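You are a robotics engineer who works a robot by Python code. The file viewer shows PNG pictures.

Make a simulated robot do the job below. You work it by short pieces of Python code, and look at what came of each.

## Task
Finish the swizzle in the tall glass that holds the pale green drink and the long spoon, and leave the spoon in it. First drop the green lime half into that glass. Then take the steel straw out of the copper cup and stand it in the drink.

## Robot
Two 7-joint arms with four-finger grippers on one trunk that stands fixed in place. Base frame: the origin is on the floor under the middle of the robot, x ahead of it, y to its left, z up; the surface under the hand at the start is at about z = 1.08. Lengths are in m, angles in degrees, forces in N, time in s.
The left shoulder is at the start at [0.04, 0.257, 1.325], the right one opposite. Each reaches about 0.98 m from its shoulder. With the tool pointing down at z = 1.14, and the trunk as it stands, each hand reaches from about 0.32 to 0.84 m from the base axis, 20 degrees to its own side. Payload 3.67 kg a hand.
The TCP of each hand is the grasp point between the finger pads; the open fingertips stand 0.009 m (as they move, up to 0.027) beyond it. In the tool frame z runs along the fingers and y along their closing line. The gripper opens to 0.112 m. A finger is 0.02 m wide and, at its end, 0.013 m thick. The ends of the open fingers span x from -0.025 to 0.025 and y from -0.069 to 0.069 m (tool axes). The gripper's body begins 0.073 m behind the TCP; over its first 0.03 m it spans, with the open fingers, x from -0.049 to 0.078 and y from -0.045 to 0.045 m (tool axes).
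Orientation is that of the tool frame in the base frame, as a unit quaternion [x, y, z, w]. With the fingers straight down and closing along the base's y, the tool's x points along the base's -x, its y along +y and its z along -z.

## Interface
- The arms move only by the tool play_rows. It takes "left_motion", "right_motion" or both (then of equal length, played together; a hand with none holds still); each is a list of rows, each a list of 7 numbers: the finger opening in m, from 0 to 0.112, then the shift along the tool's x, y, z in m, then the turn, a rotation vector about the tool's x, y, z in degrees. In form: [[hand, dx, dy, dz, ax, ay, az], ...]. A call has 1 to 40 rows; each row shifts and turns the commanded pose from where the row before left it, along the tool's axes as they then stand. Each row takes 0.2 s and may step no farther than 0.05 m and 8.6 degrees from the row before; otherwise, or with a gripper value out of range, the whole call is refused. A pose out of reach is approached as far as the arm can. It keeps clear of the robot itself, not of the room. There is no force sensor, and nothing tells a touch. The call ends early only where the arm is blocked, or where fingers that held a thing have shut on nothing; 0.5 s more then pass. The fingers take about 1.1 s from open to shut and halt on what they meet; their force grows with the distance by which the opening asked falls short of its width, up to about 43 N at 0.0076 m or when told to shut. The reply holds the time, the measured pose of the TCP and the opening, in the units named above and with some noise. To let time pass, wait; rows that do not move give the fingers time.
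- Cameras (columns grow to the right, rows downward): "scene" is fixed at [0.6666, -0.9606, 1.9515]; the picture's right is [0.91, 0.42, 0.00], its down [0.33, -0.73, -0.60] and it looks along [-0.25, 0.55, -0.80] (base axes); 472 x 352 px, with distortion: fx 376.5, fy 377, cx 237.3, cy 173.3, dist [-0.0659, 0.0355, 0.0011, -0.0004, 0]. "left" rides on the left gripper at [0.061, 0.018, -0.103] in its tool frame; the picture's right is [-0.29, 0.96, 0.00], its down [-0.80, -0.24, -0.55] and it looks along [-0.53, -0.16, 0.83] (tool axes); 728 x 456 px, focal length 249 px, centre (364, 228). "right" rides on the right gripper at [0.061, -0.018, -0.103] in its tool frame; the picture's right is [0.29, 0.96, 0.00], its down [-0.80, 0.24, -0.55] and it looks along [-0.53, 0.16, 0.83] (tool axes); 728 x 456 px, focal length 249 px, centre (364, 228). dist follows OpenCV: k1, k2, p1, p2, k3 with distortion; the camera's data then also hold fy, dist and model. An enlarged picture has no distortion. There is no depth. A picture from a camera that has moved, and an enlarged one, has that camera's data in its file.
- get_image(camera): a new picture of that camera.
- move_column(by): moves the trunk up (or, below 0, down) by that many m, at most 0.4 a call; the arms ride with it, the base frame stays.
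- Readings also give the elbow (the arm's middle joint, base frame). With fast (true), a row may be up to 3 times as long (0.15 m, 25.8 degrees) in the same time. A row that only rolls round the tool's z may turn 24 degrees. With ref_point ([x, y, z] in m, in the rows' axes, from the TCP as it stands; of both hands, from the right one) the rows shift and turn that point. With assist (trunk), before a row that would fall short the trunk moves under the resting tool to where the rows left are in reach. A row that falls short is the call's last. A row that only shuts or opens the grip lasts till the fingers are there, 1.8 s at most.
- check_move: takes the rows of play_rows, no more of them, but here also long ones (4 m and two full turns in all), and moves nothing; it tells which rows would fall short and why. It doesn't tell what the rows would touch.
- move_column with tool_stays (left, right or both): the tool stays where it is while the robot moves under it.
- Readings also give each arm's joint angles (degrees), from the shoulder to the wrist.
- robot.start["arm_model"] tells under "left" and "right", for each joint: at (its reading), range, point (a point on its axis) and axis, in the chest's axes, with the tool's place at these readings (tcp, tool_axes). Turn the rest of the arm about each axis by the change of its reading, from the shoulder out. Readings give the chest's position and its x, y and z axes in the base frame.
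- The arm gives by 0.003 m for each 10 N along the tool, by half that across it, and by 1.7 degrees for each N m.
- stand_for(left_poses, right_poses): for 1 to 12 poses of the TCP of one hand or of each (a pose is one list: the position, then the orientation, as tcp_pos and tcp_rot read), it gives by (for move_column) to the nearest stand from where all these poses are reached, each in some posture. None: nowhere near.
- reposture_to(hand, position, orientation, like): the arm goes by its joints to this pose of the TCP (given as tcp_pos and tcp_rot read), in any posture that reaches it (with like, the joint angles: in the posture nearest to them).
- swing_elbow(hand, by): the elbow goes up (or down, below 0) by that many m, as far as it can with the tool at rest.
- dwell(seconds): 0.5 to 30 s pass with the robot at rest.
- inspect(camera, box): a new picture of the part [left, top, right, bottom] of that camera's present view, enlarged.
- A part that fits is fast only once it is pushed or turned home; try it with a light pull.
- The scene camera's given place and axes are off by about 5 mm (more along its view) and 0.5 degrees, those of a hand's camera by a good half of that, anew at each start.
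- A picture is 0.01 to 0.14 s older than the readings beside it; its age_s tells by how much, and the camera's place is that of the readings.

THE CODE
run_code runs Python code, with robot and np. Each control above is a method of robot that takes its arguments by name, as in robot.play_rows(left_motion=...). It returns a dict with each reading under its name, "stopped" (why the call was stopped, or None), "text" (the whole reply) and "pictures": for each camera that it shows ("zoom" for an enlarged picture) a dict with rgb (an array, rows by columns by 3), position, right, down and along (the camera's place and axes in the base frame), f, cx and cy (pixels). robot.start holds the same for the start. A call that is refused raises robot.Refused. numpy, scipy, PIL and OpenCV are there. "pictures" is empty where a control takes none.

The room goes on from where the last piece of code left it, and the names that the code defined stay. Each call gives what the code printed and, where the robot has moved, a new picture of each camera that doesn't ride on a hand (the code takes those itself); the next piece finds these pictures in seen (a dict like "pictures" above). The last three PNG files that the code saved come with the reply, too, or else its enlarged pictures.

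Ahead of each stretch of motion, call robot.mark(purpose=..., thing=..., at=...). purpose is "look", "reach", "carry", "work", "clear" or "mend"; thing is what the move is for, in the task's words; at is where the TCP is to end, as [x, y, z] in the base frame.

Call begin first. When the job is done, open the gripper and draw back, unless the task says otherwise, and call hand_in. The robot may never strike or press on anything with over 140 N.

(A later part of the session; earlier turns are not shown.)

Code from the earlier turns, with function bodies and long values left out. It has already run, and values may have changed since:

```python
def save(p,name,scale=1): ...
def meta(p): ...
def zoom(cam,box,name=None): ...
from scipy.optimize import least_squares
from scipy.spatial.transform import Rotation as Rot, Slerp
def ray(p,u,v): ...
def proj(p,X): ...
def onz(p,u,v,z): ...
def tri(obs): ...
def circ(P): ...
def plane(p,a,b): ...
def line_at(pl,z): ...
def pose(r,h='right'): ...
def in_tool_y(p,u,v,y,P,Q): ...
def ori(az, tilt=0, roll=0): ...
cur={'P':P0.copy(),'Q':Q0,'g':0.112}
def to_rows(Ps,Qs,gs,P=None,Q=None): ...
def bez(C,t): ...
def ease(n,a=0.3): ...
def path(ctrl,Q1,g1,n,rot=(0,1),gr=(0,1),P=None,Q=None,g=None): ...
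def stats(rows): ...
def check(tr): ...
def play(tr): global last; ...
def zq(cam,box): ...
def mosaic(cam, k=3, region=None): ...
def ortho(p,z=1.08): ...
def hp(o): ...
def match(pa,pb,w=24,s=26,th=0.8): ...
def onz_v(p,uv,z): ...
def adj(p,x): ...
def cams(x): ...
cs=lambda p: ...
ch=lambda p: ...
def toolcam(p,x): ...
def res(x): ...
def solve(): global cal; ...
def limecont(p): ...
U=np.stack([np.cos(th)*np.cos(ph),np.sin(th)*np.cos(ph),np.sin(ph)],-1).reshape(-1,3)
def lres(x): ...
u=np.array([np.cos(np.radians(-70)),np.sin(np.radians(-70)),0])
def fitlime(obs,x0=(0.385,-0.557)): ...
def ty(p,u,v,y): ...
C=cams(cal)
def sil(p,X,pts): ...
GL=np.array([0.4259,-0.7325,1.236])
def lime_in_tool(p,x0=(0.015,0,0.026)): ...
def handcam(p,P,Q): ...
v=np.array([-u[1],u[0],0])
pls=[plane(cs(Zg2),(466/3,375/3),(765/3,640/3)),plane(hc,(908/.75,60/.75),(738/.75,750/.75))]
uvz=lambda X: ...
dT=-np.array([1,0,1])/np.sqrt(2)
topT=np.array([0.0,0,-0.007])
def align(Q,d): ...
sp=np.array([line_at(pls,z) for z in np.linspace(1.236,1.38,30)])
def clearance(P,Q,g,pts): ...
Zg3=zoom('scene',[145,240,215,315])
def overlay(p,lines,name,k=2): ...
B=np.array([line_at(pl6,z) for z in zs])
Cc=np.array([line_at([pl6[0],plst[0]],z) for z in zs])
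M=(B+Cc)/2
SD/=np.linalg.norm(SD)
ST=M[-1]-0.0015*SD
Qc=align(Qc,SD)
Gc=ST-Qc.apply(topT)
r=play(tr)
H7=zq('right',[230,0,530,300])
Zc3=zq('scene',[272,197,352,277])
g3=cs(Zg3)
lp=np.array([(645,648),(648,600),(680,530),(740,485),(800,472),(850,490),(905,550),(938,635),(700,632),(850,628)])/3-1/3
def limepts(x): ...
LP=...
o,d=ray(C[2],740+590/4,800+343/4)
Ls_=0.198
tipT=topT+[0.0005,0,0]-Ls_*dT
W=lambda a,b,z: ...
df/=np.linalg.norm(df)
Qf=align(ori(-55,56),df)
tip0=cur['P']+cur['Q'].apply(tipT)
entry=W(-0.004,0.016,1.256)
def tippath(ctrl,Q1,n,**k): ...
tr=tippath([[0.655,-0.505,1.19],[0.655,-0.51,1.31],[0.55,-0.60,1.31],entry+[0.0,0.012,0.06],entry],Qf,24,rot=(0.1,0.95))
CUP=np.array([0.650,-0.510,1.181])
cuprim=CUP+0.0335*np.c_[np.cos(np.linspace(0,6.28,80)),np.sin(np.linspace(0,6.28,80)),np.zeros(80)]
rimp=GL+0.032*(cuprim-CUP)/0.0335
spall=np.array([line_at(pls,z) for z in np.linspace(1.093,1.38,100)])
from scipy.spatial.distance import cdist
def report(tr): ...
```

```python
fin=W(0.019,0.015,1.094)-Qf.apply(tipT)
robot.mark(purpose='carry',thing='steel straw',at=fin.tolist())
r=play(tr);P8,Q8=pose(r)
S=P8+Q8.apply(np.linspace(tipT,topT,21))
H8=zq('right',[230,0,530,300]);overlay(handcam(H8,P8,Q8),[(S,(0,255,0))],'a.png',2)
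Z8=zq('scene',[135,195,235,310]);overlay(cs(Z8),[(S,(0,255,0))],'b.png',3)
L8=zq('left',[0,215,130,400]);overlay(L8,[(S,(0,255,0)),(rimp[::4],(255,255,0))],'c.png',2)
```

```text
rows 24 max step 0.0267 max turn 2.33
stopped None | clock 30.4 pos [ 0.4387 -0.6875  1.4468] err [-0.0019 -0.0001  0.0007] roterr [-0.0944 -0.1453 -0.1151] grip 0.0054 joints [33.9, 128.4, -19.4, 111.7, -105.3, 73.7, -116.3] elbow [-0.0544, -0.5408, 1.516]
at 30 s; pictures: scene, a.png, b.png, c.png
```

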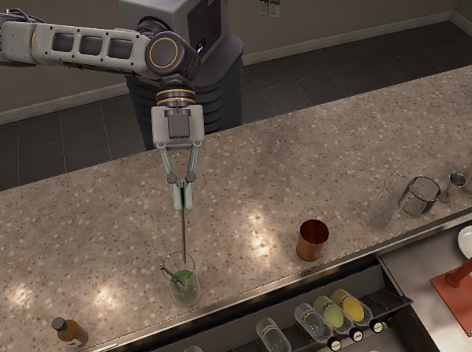

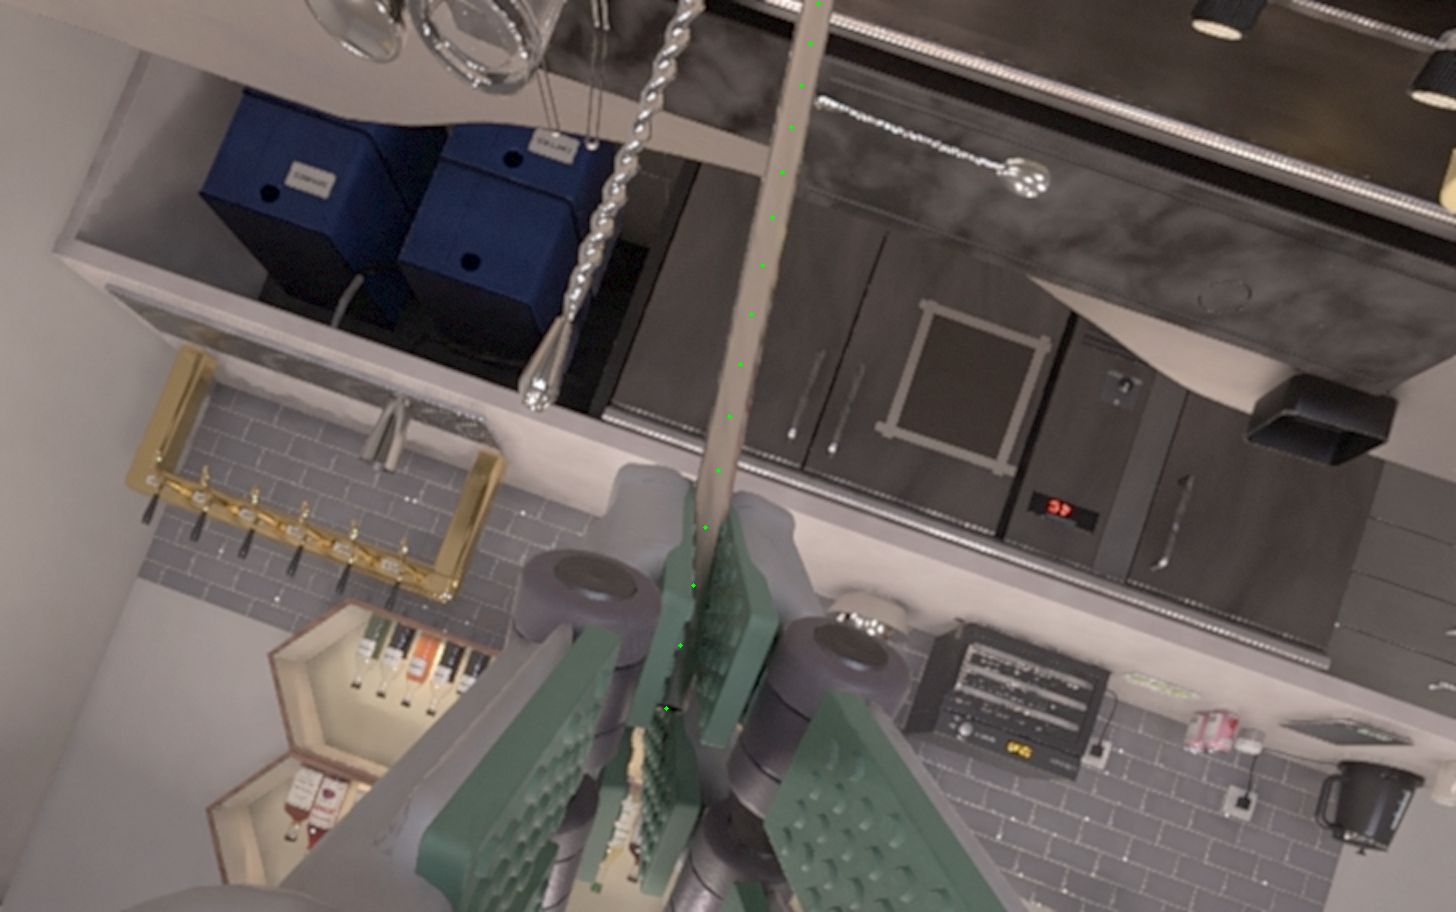

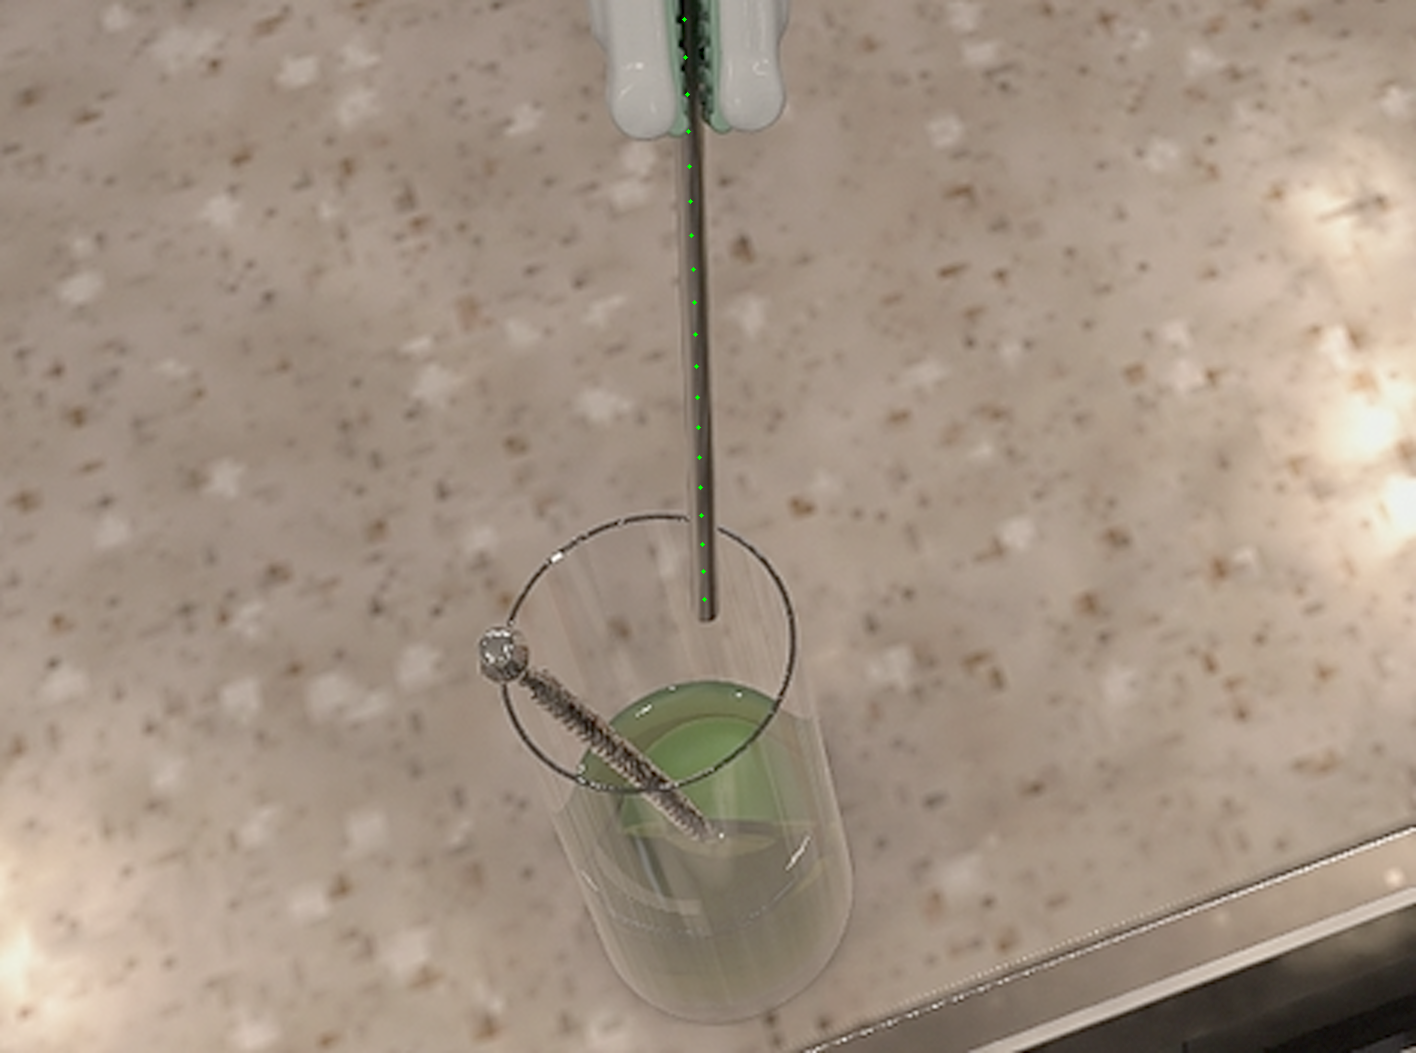

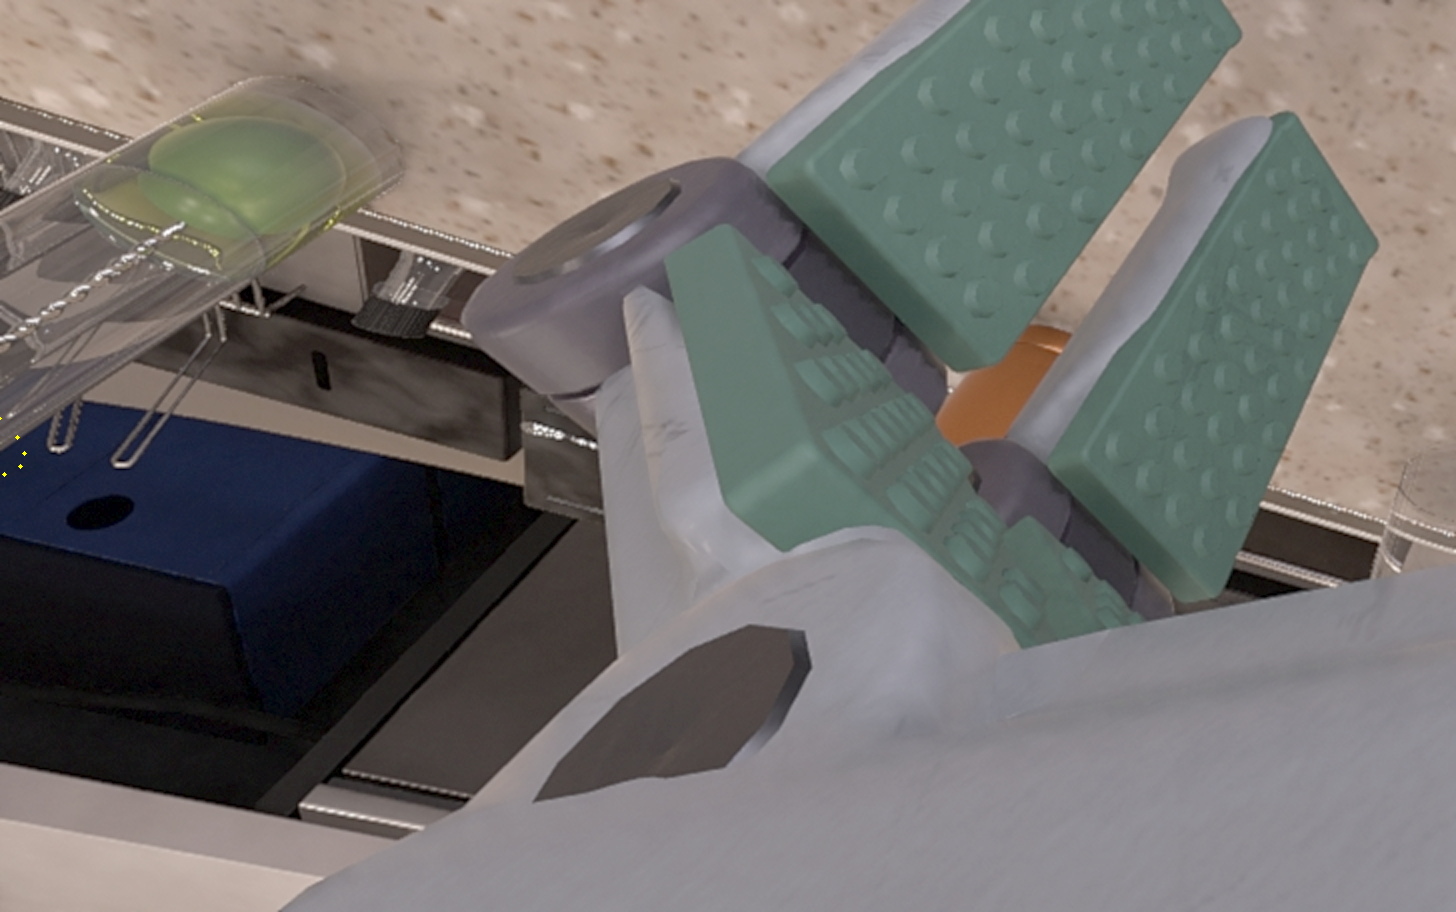

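```python
o,d=ray(cs(Z8),707.5/3-1/3,617/3-1/3);top=P8+Q8.apply(topT)
ts=np.linspace(0.65,0.85,2001);X=o+ts[:,None]*d;tip=X[np.argmin(np.abs(np.linalg.norm(X-top,axis=1)-0.2))]
print(tip,uvz(tip),Q8.inv().apply(tip-P8),tipT)
tipT=Q8.inv().apply(tip-P8);tipT[1]*=0.5
cur['P']=cur['P']+[-0.0012,0,0.0002]
foot=W(0.019,0.015,1.096)
tr=tippath([W(0.006,0.019,1.19),foot],Qf,13)
report(tr)
r=play(tr);P9,Q9=pose(r)
S=P9+Q9.apply(np.linspace(tipT,topT,21));print(uvz(S[0]))
H9=zq('right',[230,0,530,300]);save(H9,'a.png',2)
Z9=zq('scene',[140,230,220,315]);overlay(cs(Z9),[(S[:1],(255,0,0))],'b.png',3)
L9=zq('left',[0,215,120,295]);overlay(L9,[(S[:1],(255,0,0))],'c.png',2)
```

```text
[ 0.4404 -0.7268  1.2558] [-0.0004  0.0156  1.2558] [0.139  0.0005 0.1368] [0.1405 0.     0.133 ]
[ 0.4397 -0.6877  1.4432] [ 0.4409 -0.7267  1.2521] straw-cup/rim/spoon/lime [0.277, 0.023, 0.034, 0.109] hand [0.089, 0.171]
[ 0.4403 -0.6884  1.4343] [ 0.4416 -0.7275  1.2432] straw-cup/rim/spoon/lime [0.275, 0.017, 0.031, 0.101] hand [0.084, 0.162]
[ 0.4412 -0.6896  1.4211] [ 0.4424 -0.7287  1.23  ] straw-cup/rim/spoon/lime [0.272, 0.015, 0.028, 0.088] hand [0.076, 0.149]
[ 0.442  -0.6912  1.4057] [ 0.4433 -0.7302  1.2146] straw-cup/rim/spoon/lime [0.271, 0.014, 0.024, 0.073] hand [0.067, 0.134]
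[ 0.4428 -0.6929  1.39  ] [ 0.4441 -0.7319  1.199 ] straw-cup/rim/spoon/lime [0.269, 0.012, 0.02, 0.058] hand [0.059, 0.118]
[ 0.4434 -0.6946  1.3744] [ 0.4447 -0.7337  1.1833] straw-cup/rim/spoon/lime [0.267, 0.011, 0.017, 0.043] hand [0.054, 0.102]
[ 0.4439 -0.6965  1.3588] [ 0.4452 -0.7356  1.1677] straw-cup/rim/spoon/lime [0.266, 0.01, 0.016, 0.029] hand [0.049, 0.087]
[ 0.4444 -0.6985  1.3432] [ 0.4456 -0.7375  1.1521] straw-cup/rim/spoon/lime [0.265, 0.009, 0.016, 0.016] hand [0.043, 0.071]
[ 0.4447 -0.7005  1.3276] [ 0.446  -0.7396  1.1365] straw-cup/rim/spoon/lime [0.264, 0.008, 0.016, 0.012] hand [0.038, 0.055]
[ 0.445  -0.7026  1.3122] [ 0.4462 -0.7417  1.1211] straw-cup/rim/spoon/lime [0.263, 0.007, 0.017, 0.011] hand [0.033, 0.04]
[ 0.4451 -0.7045  1.299 ] [ 0.4464 -0.7435  1.108 ] straw-cup/rim/spoon/lime [0.262, 0.007, 0.017, 0.011] hand [0.028, 0.027]
[ 0.4452 -0.7057  1.2902] [ 0.4465 -0.7448  1.0991] straw-cup/rim/spoon/lime [0.262, 0.006, 0.017, 0.01] hand [0.026, 0.018]
[ 0.4452 -0.7062  1.2871] [ 0.4465 -0.7452  1.096 ] straw-cup/rim/spoon/lime [0.262, 0.006, 0.017, 0.01] hand [0.025, 0.015]
rows 13 max step 0.0157 max turn 0.0
stopped None | clock 33.3 pos [ 0.4453 -0.7072  1.287 ] err [ 0.0001 -0.001  -0.0001] roterr [-0.0944 -0.1453 -0.1151] grip 0.0054 joints [33.5, 125.4, -38.6, 120.0, -122.6, 62.6, -99.4] elbow [-0.0428, -0.5561, 1.4966]
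[0.0205 0.0148 1.096 ]
at 33 s; pictures: scene, a.png, b.png, c.png
```

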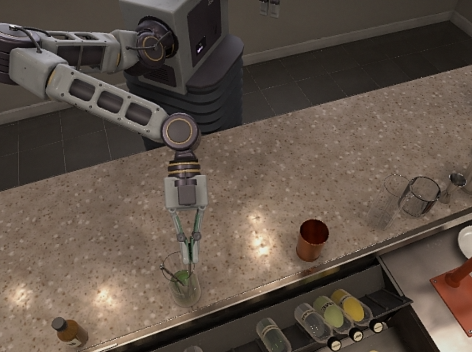

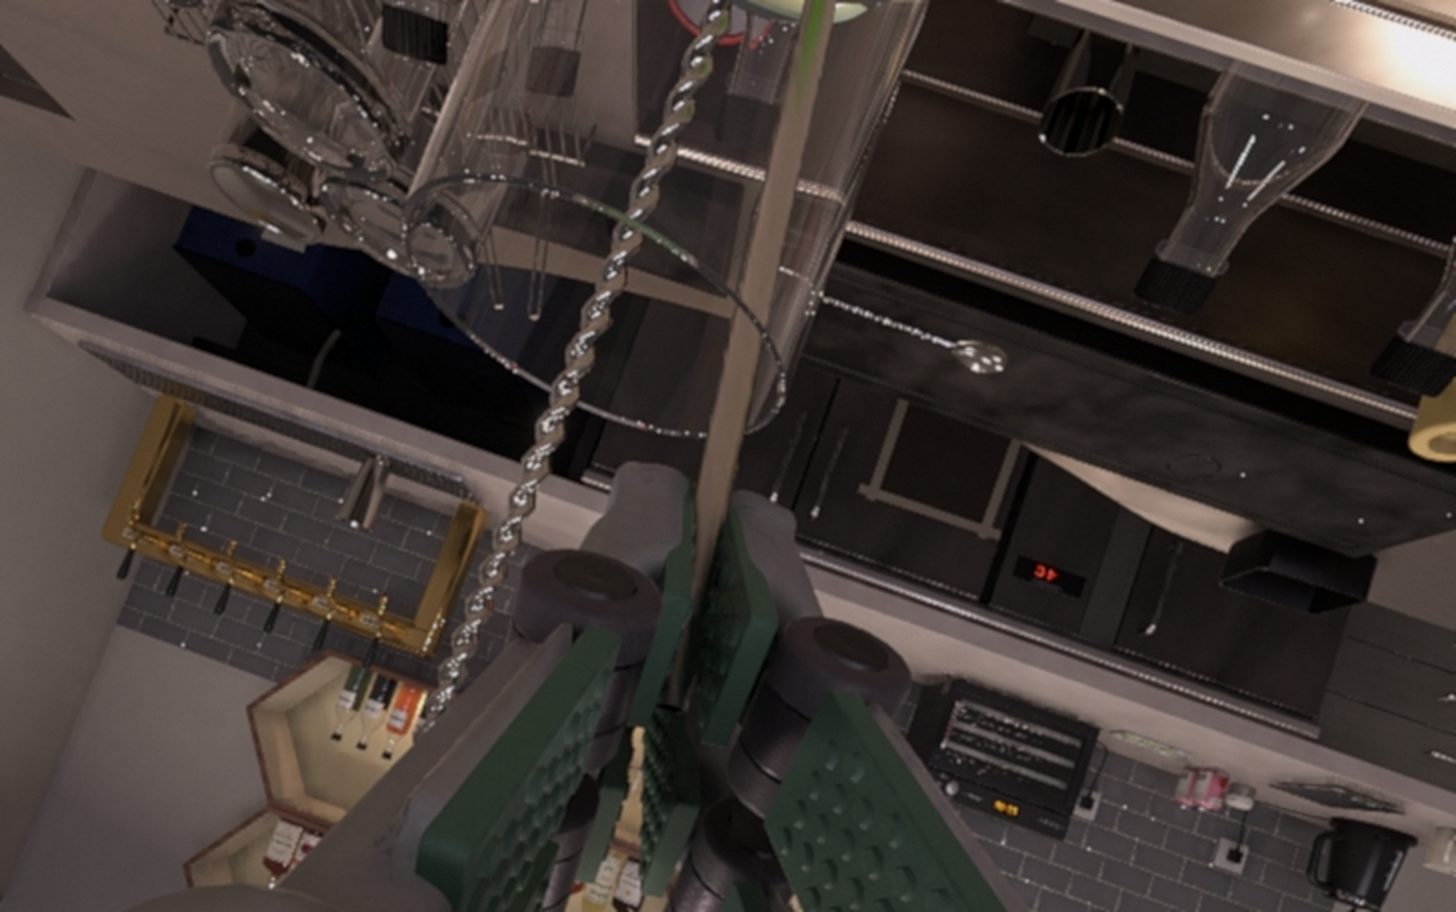

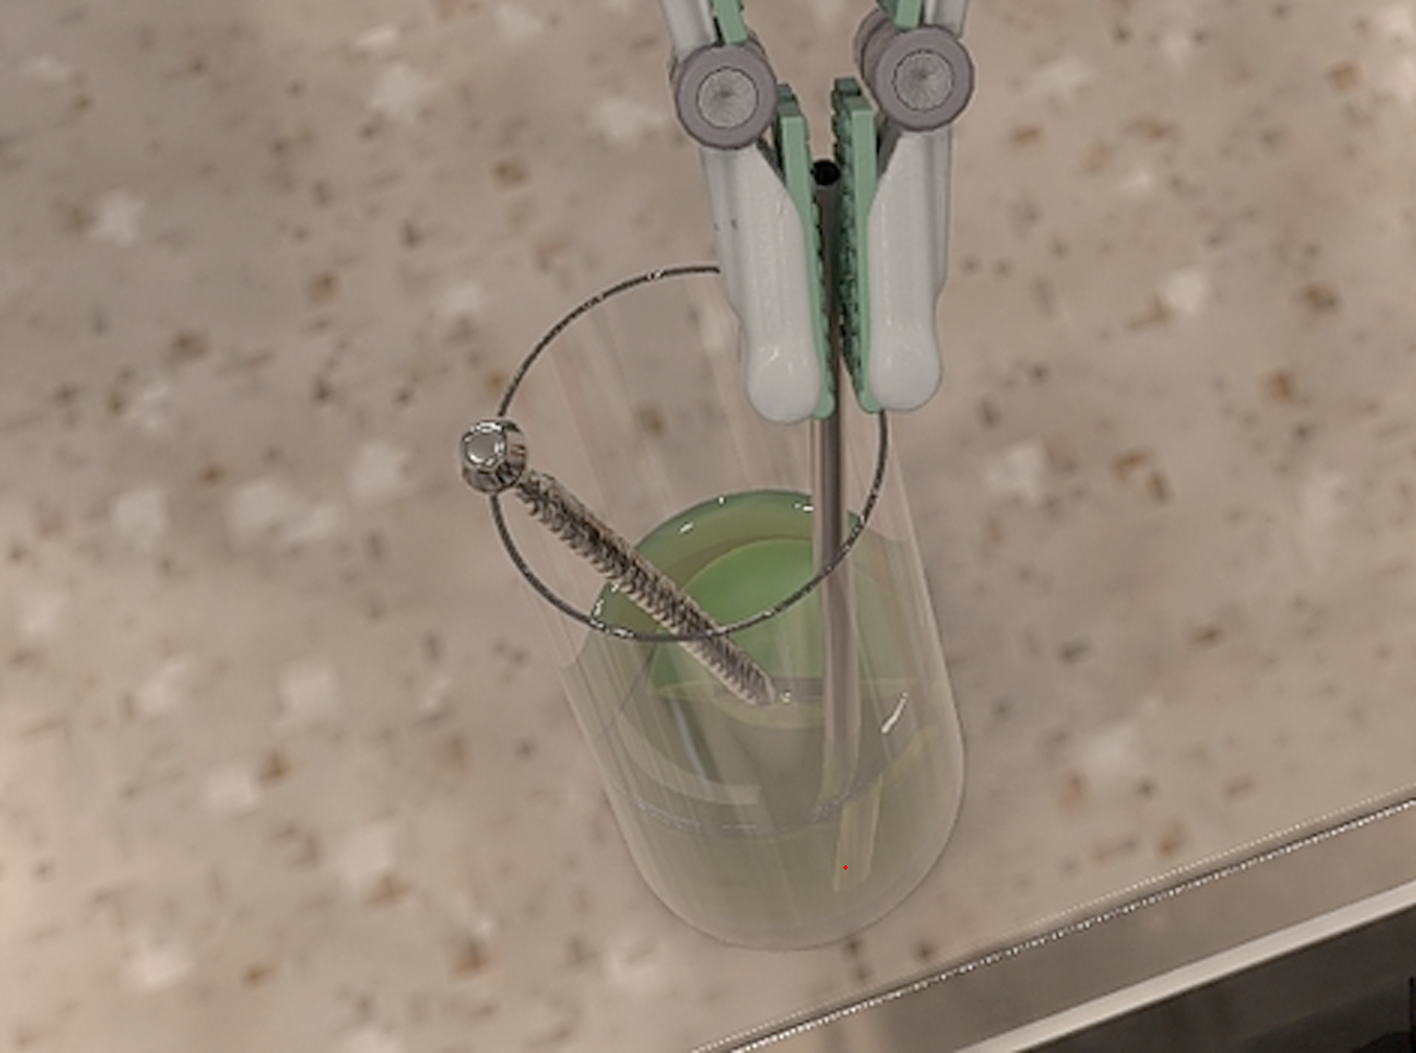

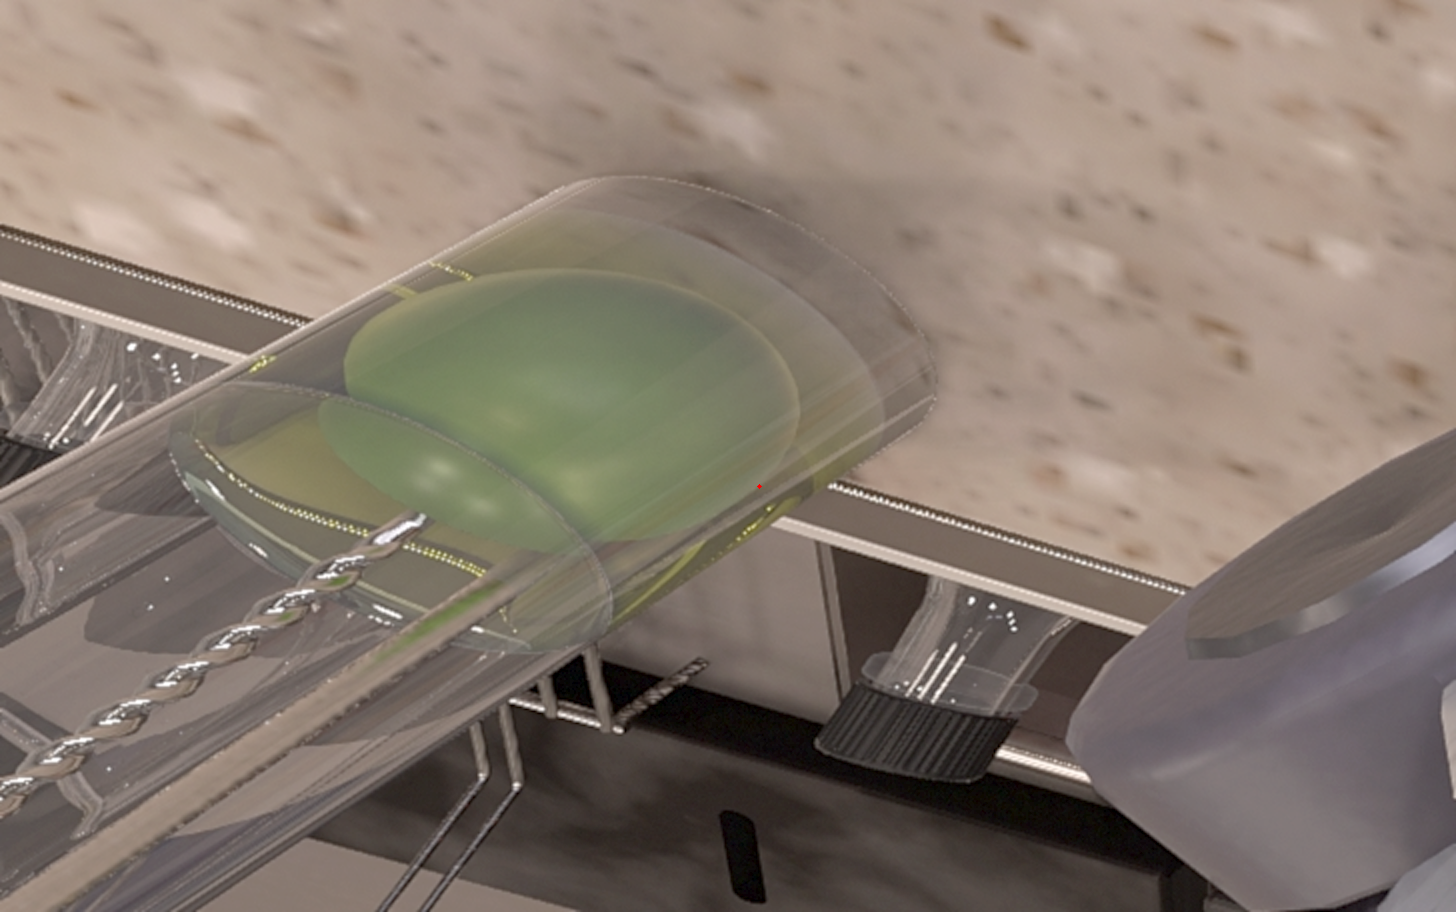

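```python
zf=Qf.apply([0,0,1]);end=cur['P']-0.11*zf+[0,0,0.055]
tr=path([cur['P']-0.04*zf+[0,0,0.03],end],Qf,0.07,9,gr=(0.35,1),g=0.022)
tr=([cur['P']]*2+tr[0],[Qf]*2+tr[1],[0.022]*2+tr[2])
print([[float(round(clearance(p,q,g,x),3)) for x in (sp,rimp)] for p,q,g in zip(*tr)])
ck=robot.check_move(right_motion=to_rows(*tr));print(ck['text'])
if 'every row' in ck['text']:
    robot.mark(purpose='clear',thing='steel straw',at=end.tolist())
    r=play(tr);P10,Q10=pose(r)
    H10=zq('right',[230,0,530,300]);save(H10,'a.png',2)
    Z10=zq('scene',[140,230,220,315]);save(Z10,'b.png',3)
    L10=zq('left',[0,215,120,295]);save(L10,'c.png',2)
```

```text
[[0.019, 0.015], [0.019, 0.015], [0.023, 0.02], [0.034, 0.034], [0.05, 0.052], [0.065, 0.07], [0.081, 0.089], [0.097, 0.108], [0.114, 0.128], [0.127, 0.144], [0.132, 0.15]]
every row is in reach
rows 11 max step 0.0209 max turn 0.0
stopped None | clock 36.4 pos [ 0.4012 -0.6283  1.4052] err [ 0.0006 -0.001   0.0008] roterr [0.1142 0.0518 0.0519] grip 0.0696 joints [41.0, 133.5, -25.1, 126.5, -105.1, 74.6, -107.1] elbow [-0.0876, -0.5204, 1.5215]
at 36 s; pictures: scene, a.png, b.png, c.png
```

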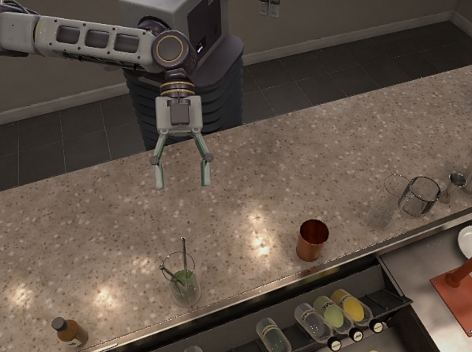

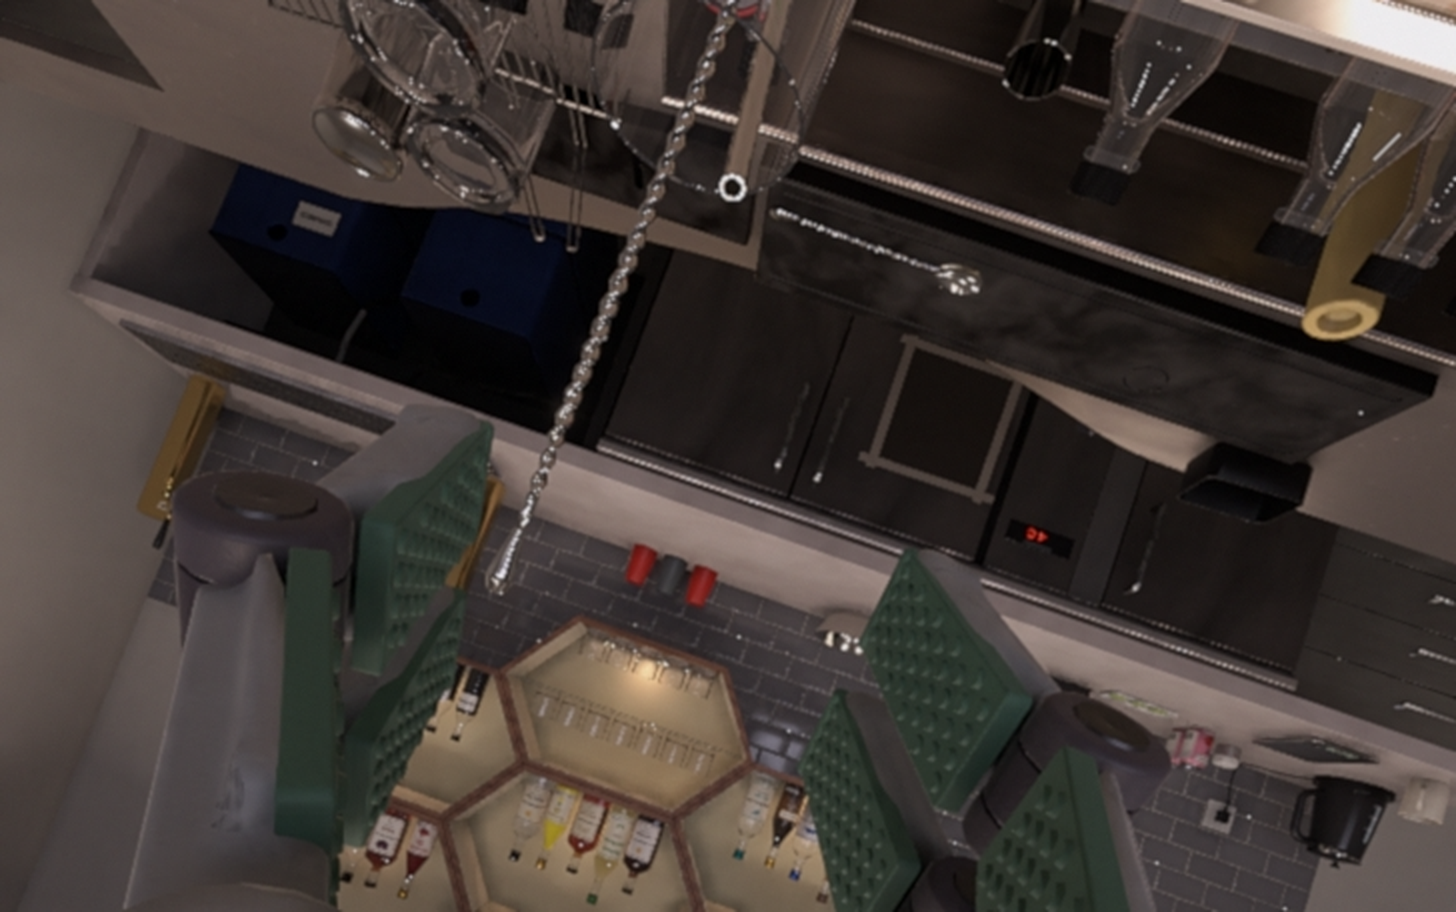

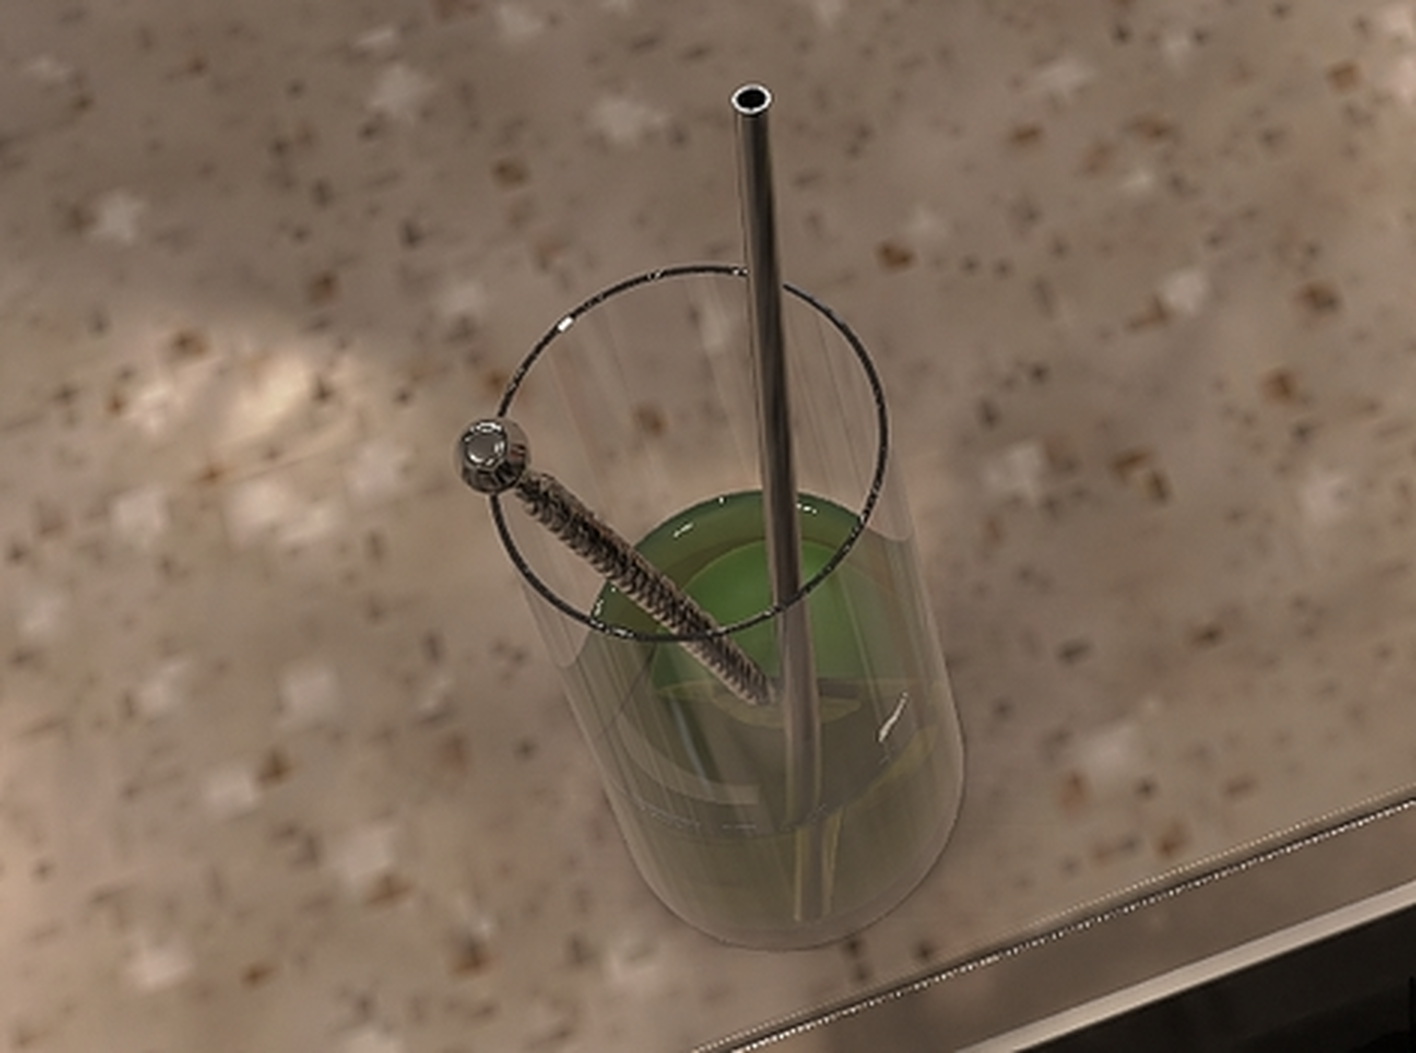

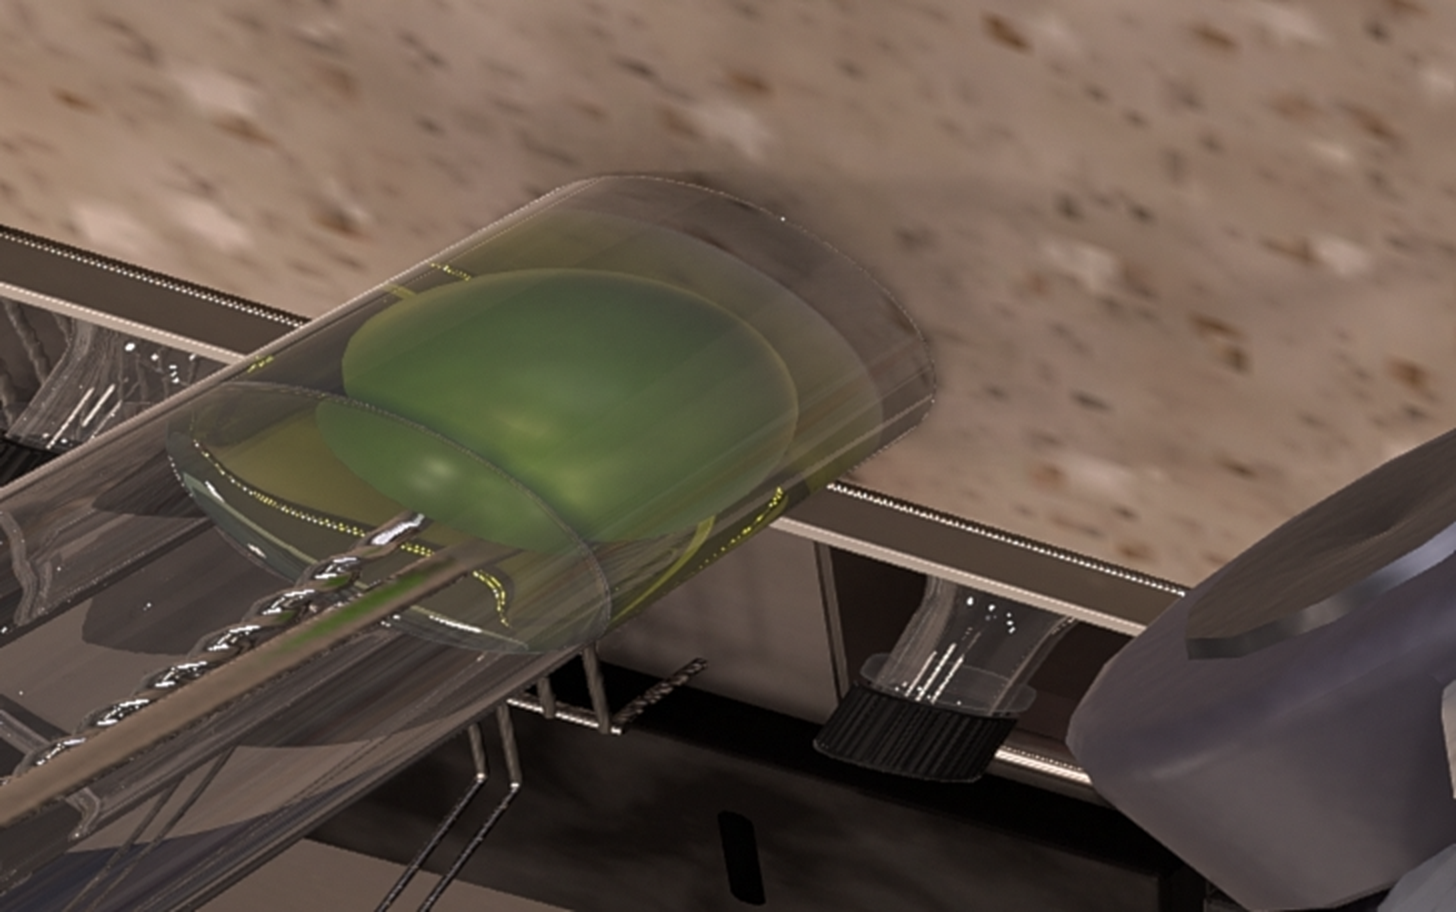

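```python
T,e=tri([(cs(Z10),751/3,99/3),(handcam(H10,P10,Q10),732/2,187/2)]);print('straw top',T,uvz(T),e)
o,d=ray(cs(Z10),811/3,912/3);X=o+np.linspace(0.85,1.0,1500)[:,None]*d;F=X[np.argmin(np.abs(np.linalg.norm(X-T,axis=1)-0.2))]
print('foot',uvz(F),'lean',np.degrees(np.arccos((T-F)[2]/0.2)))
MS1=mosaic('scene',4);save(MS1,'a.png',0.85)
```

```text
straw top [ 0.4207 -0.6905  1.2813] [-0.0412  0.0095  1.2813] [0.0004, 0.0004]
foot [0.0287 0.0097 1.0939] lean 20.44923474316315
at 36 s; pictures: a.png
```

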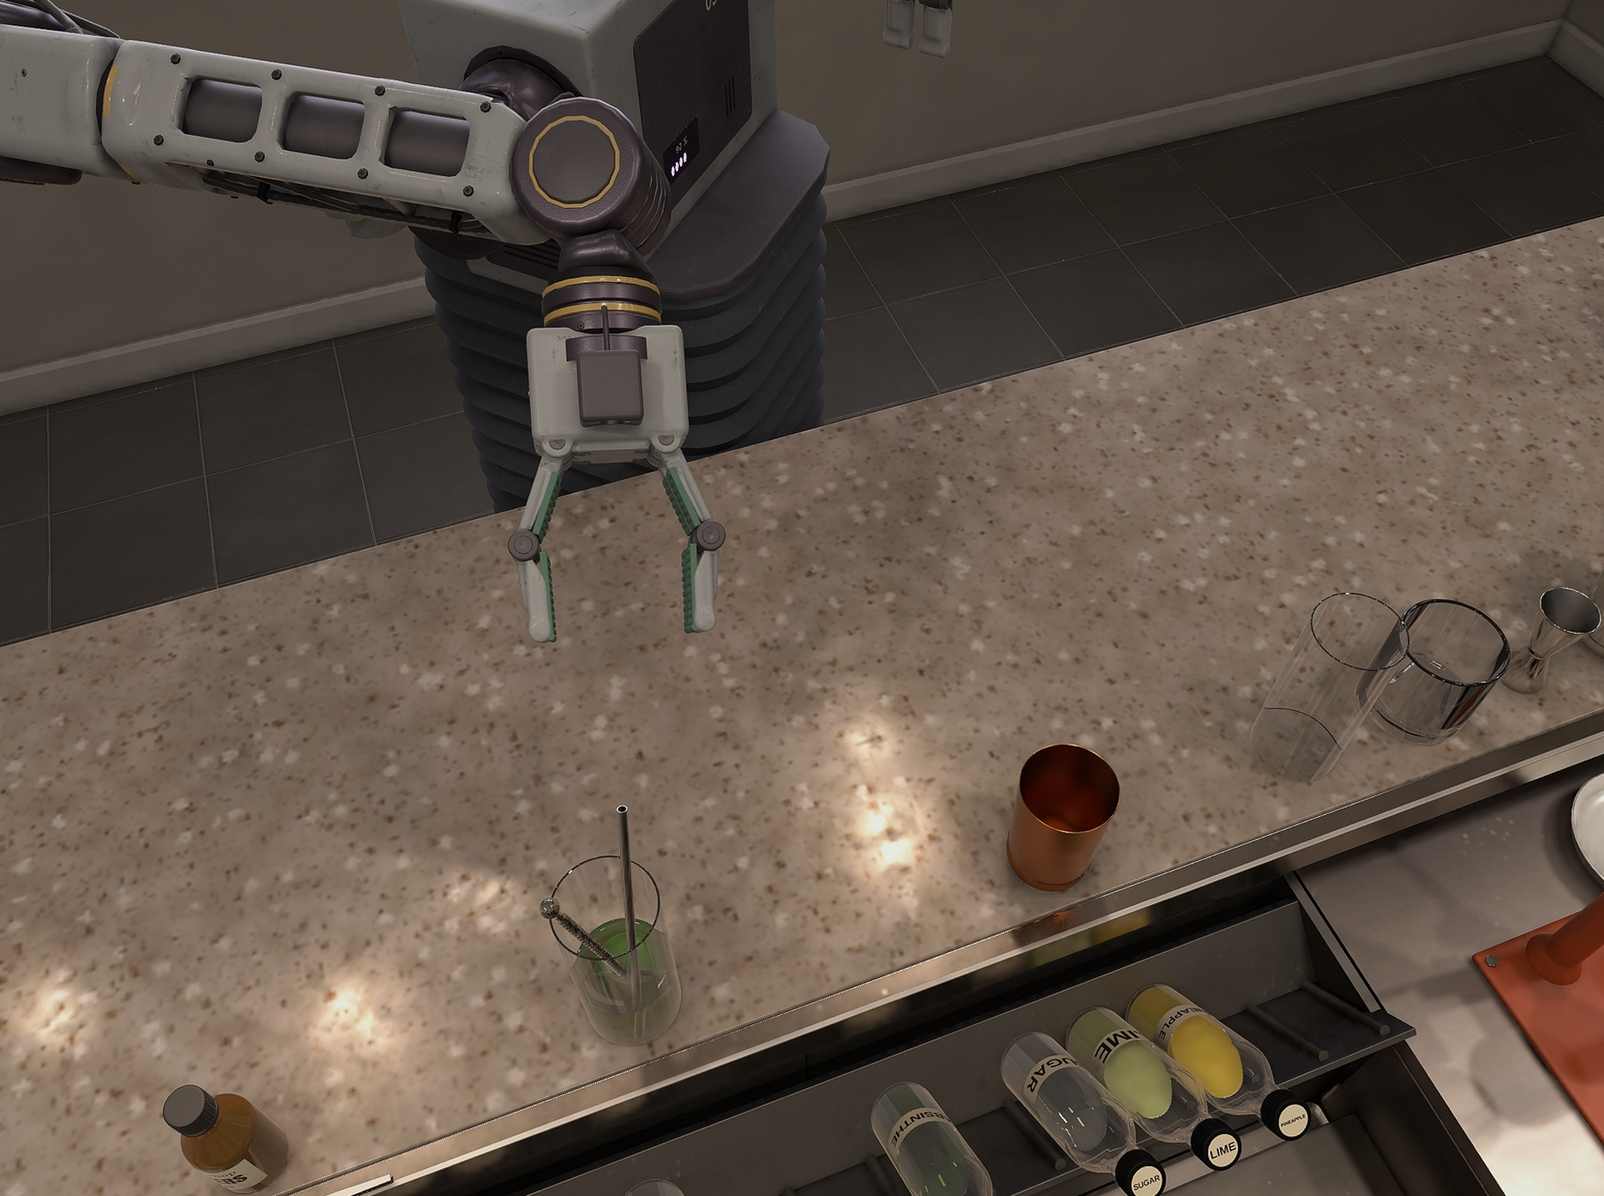

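Request:
hand_in()

```text
Handed in.
```

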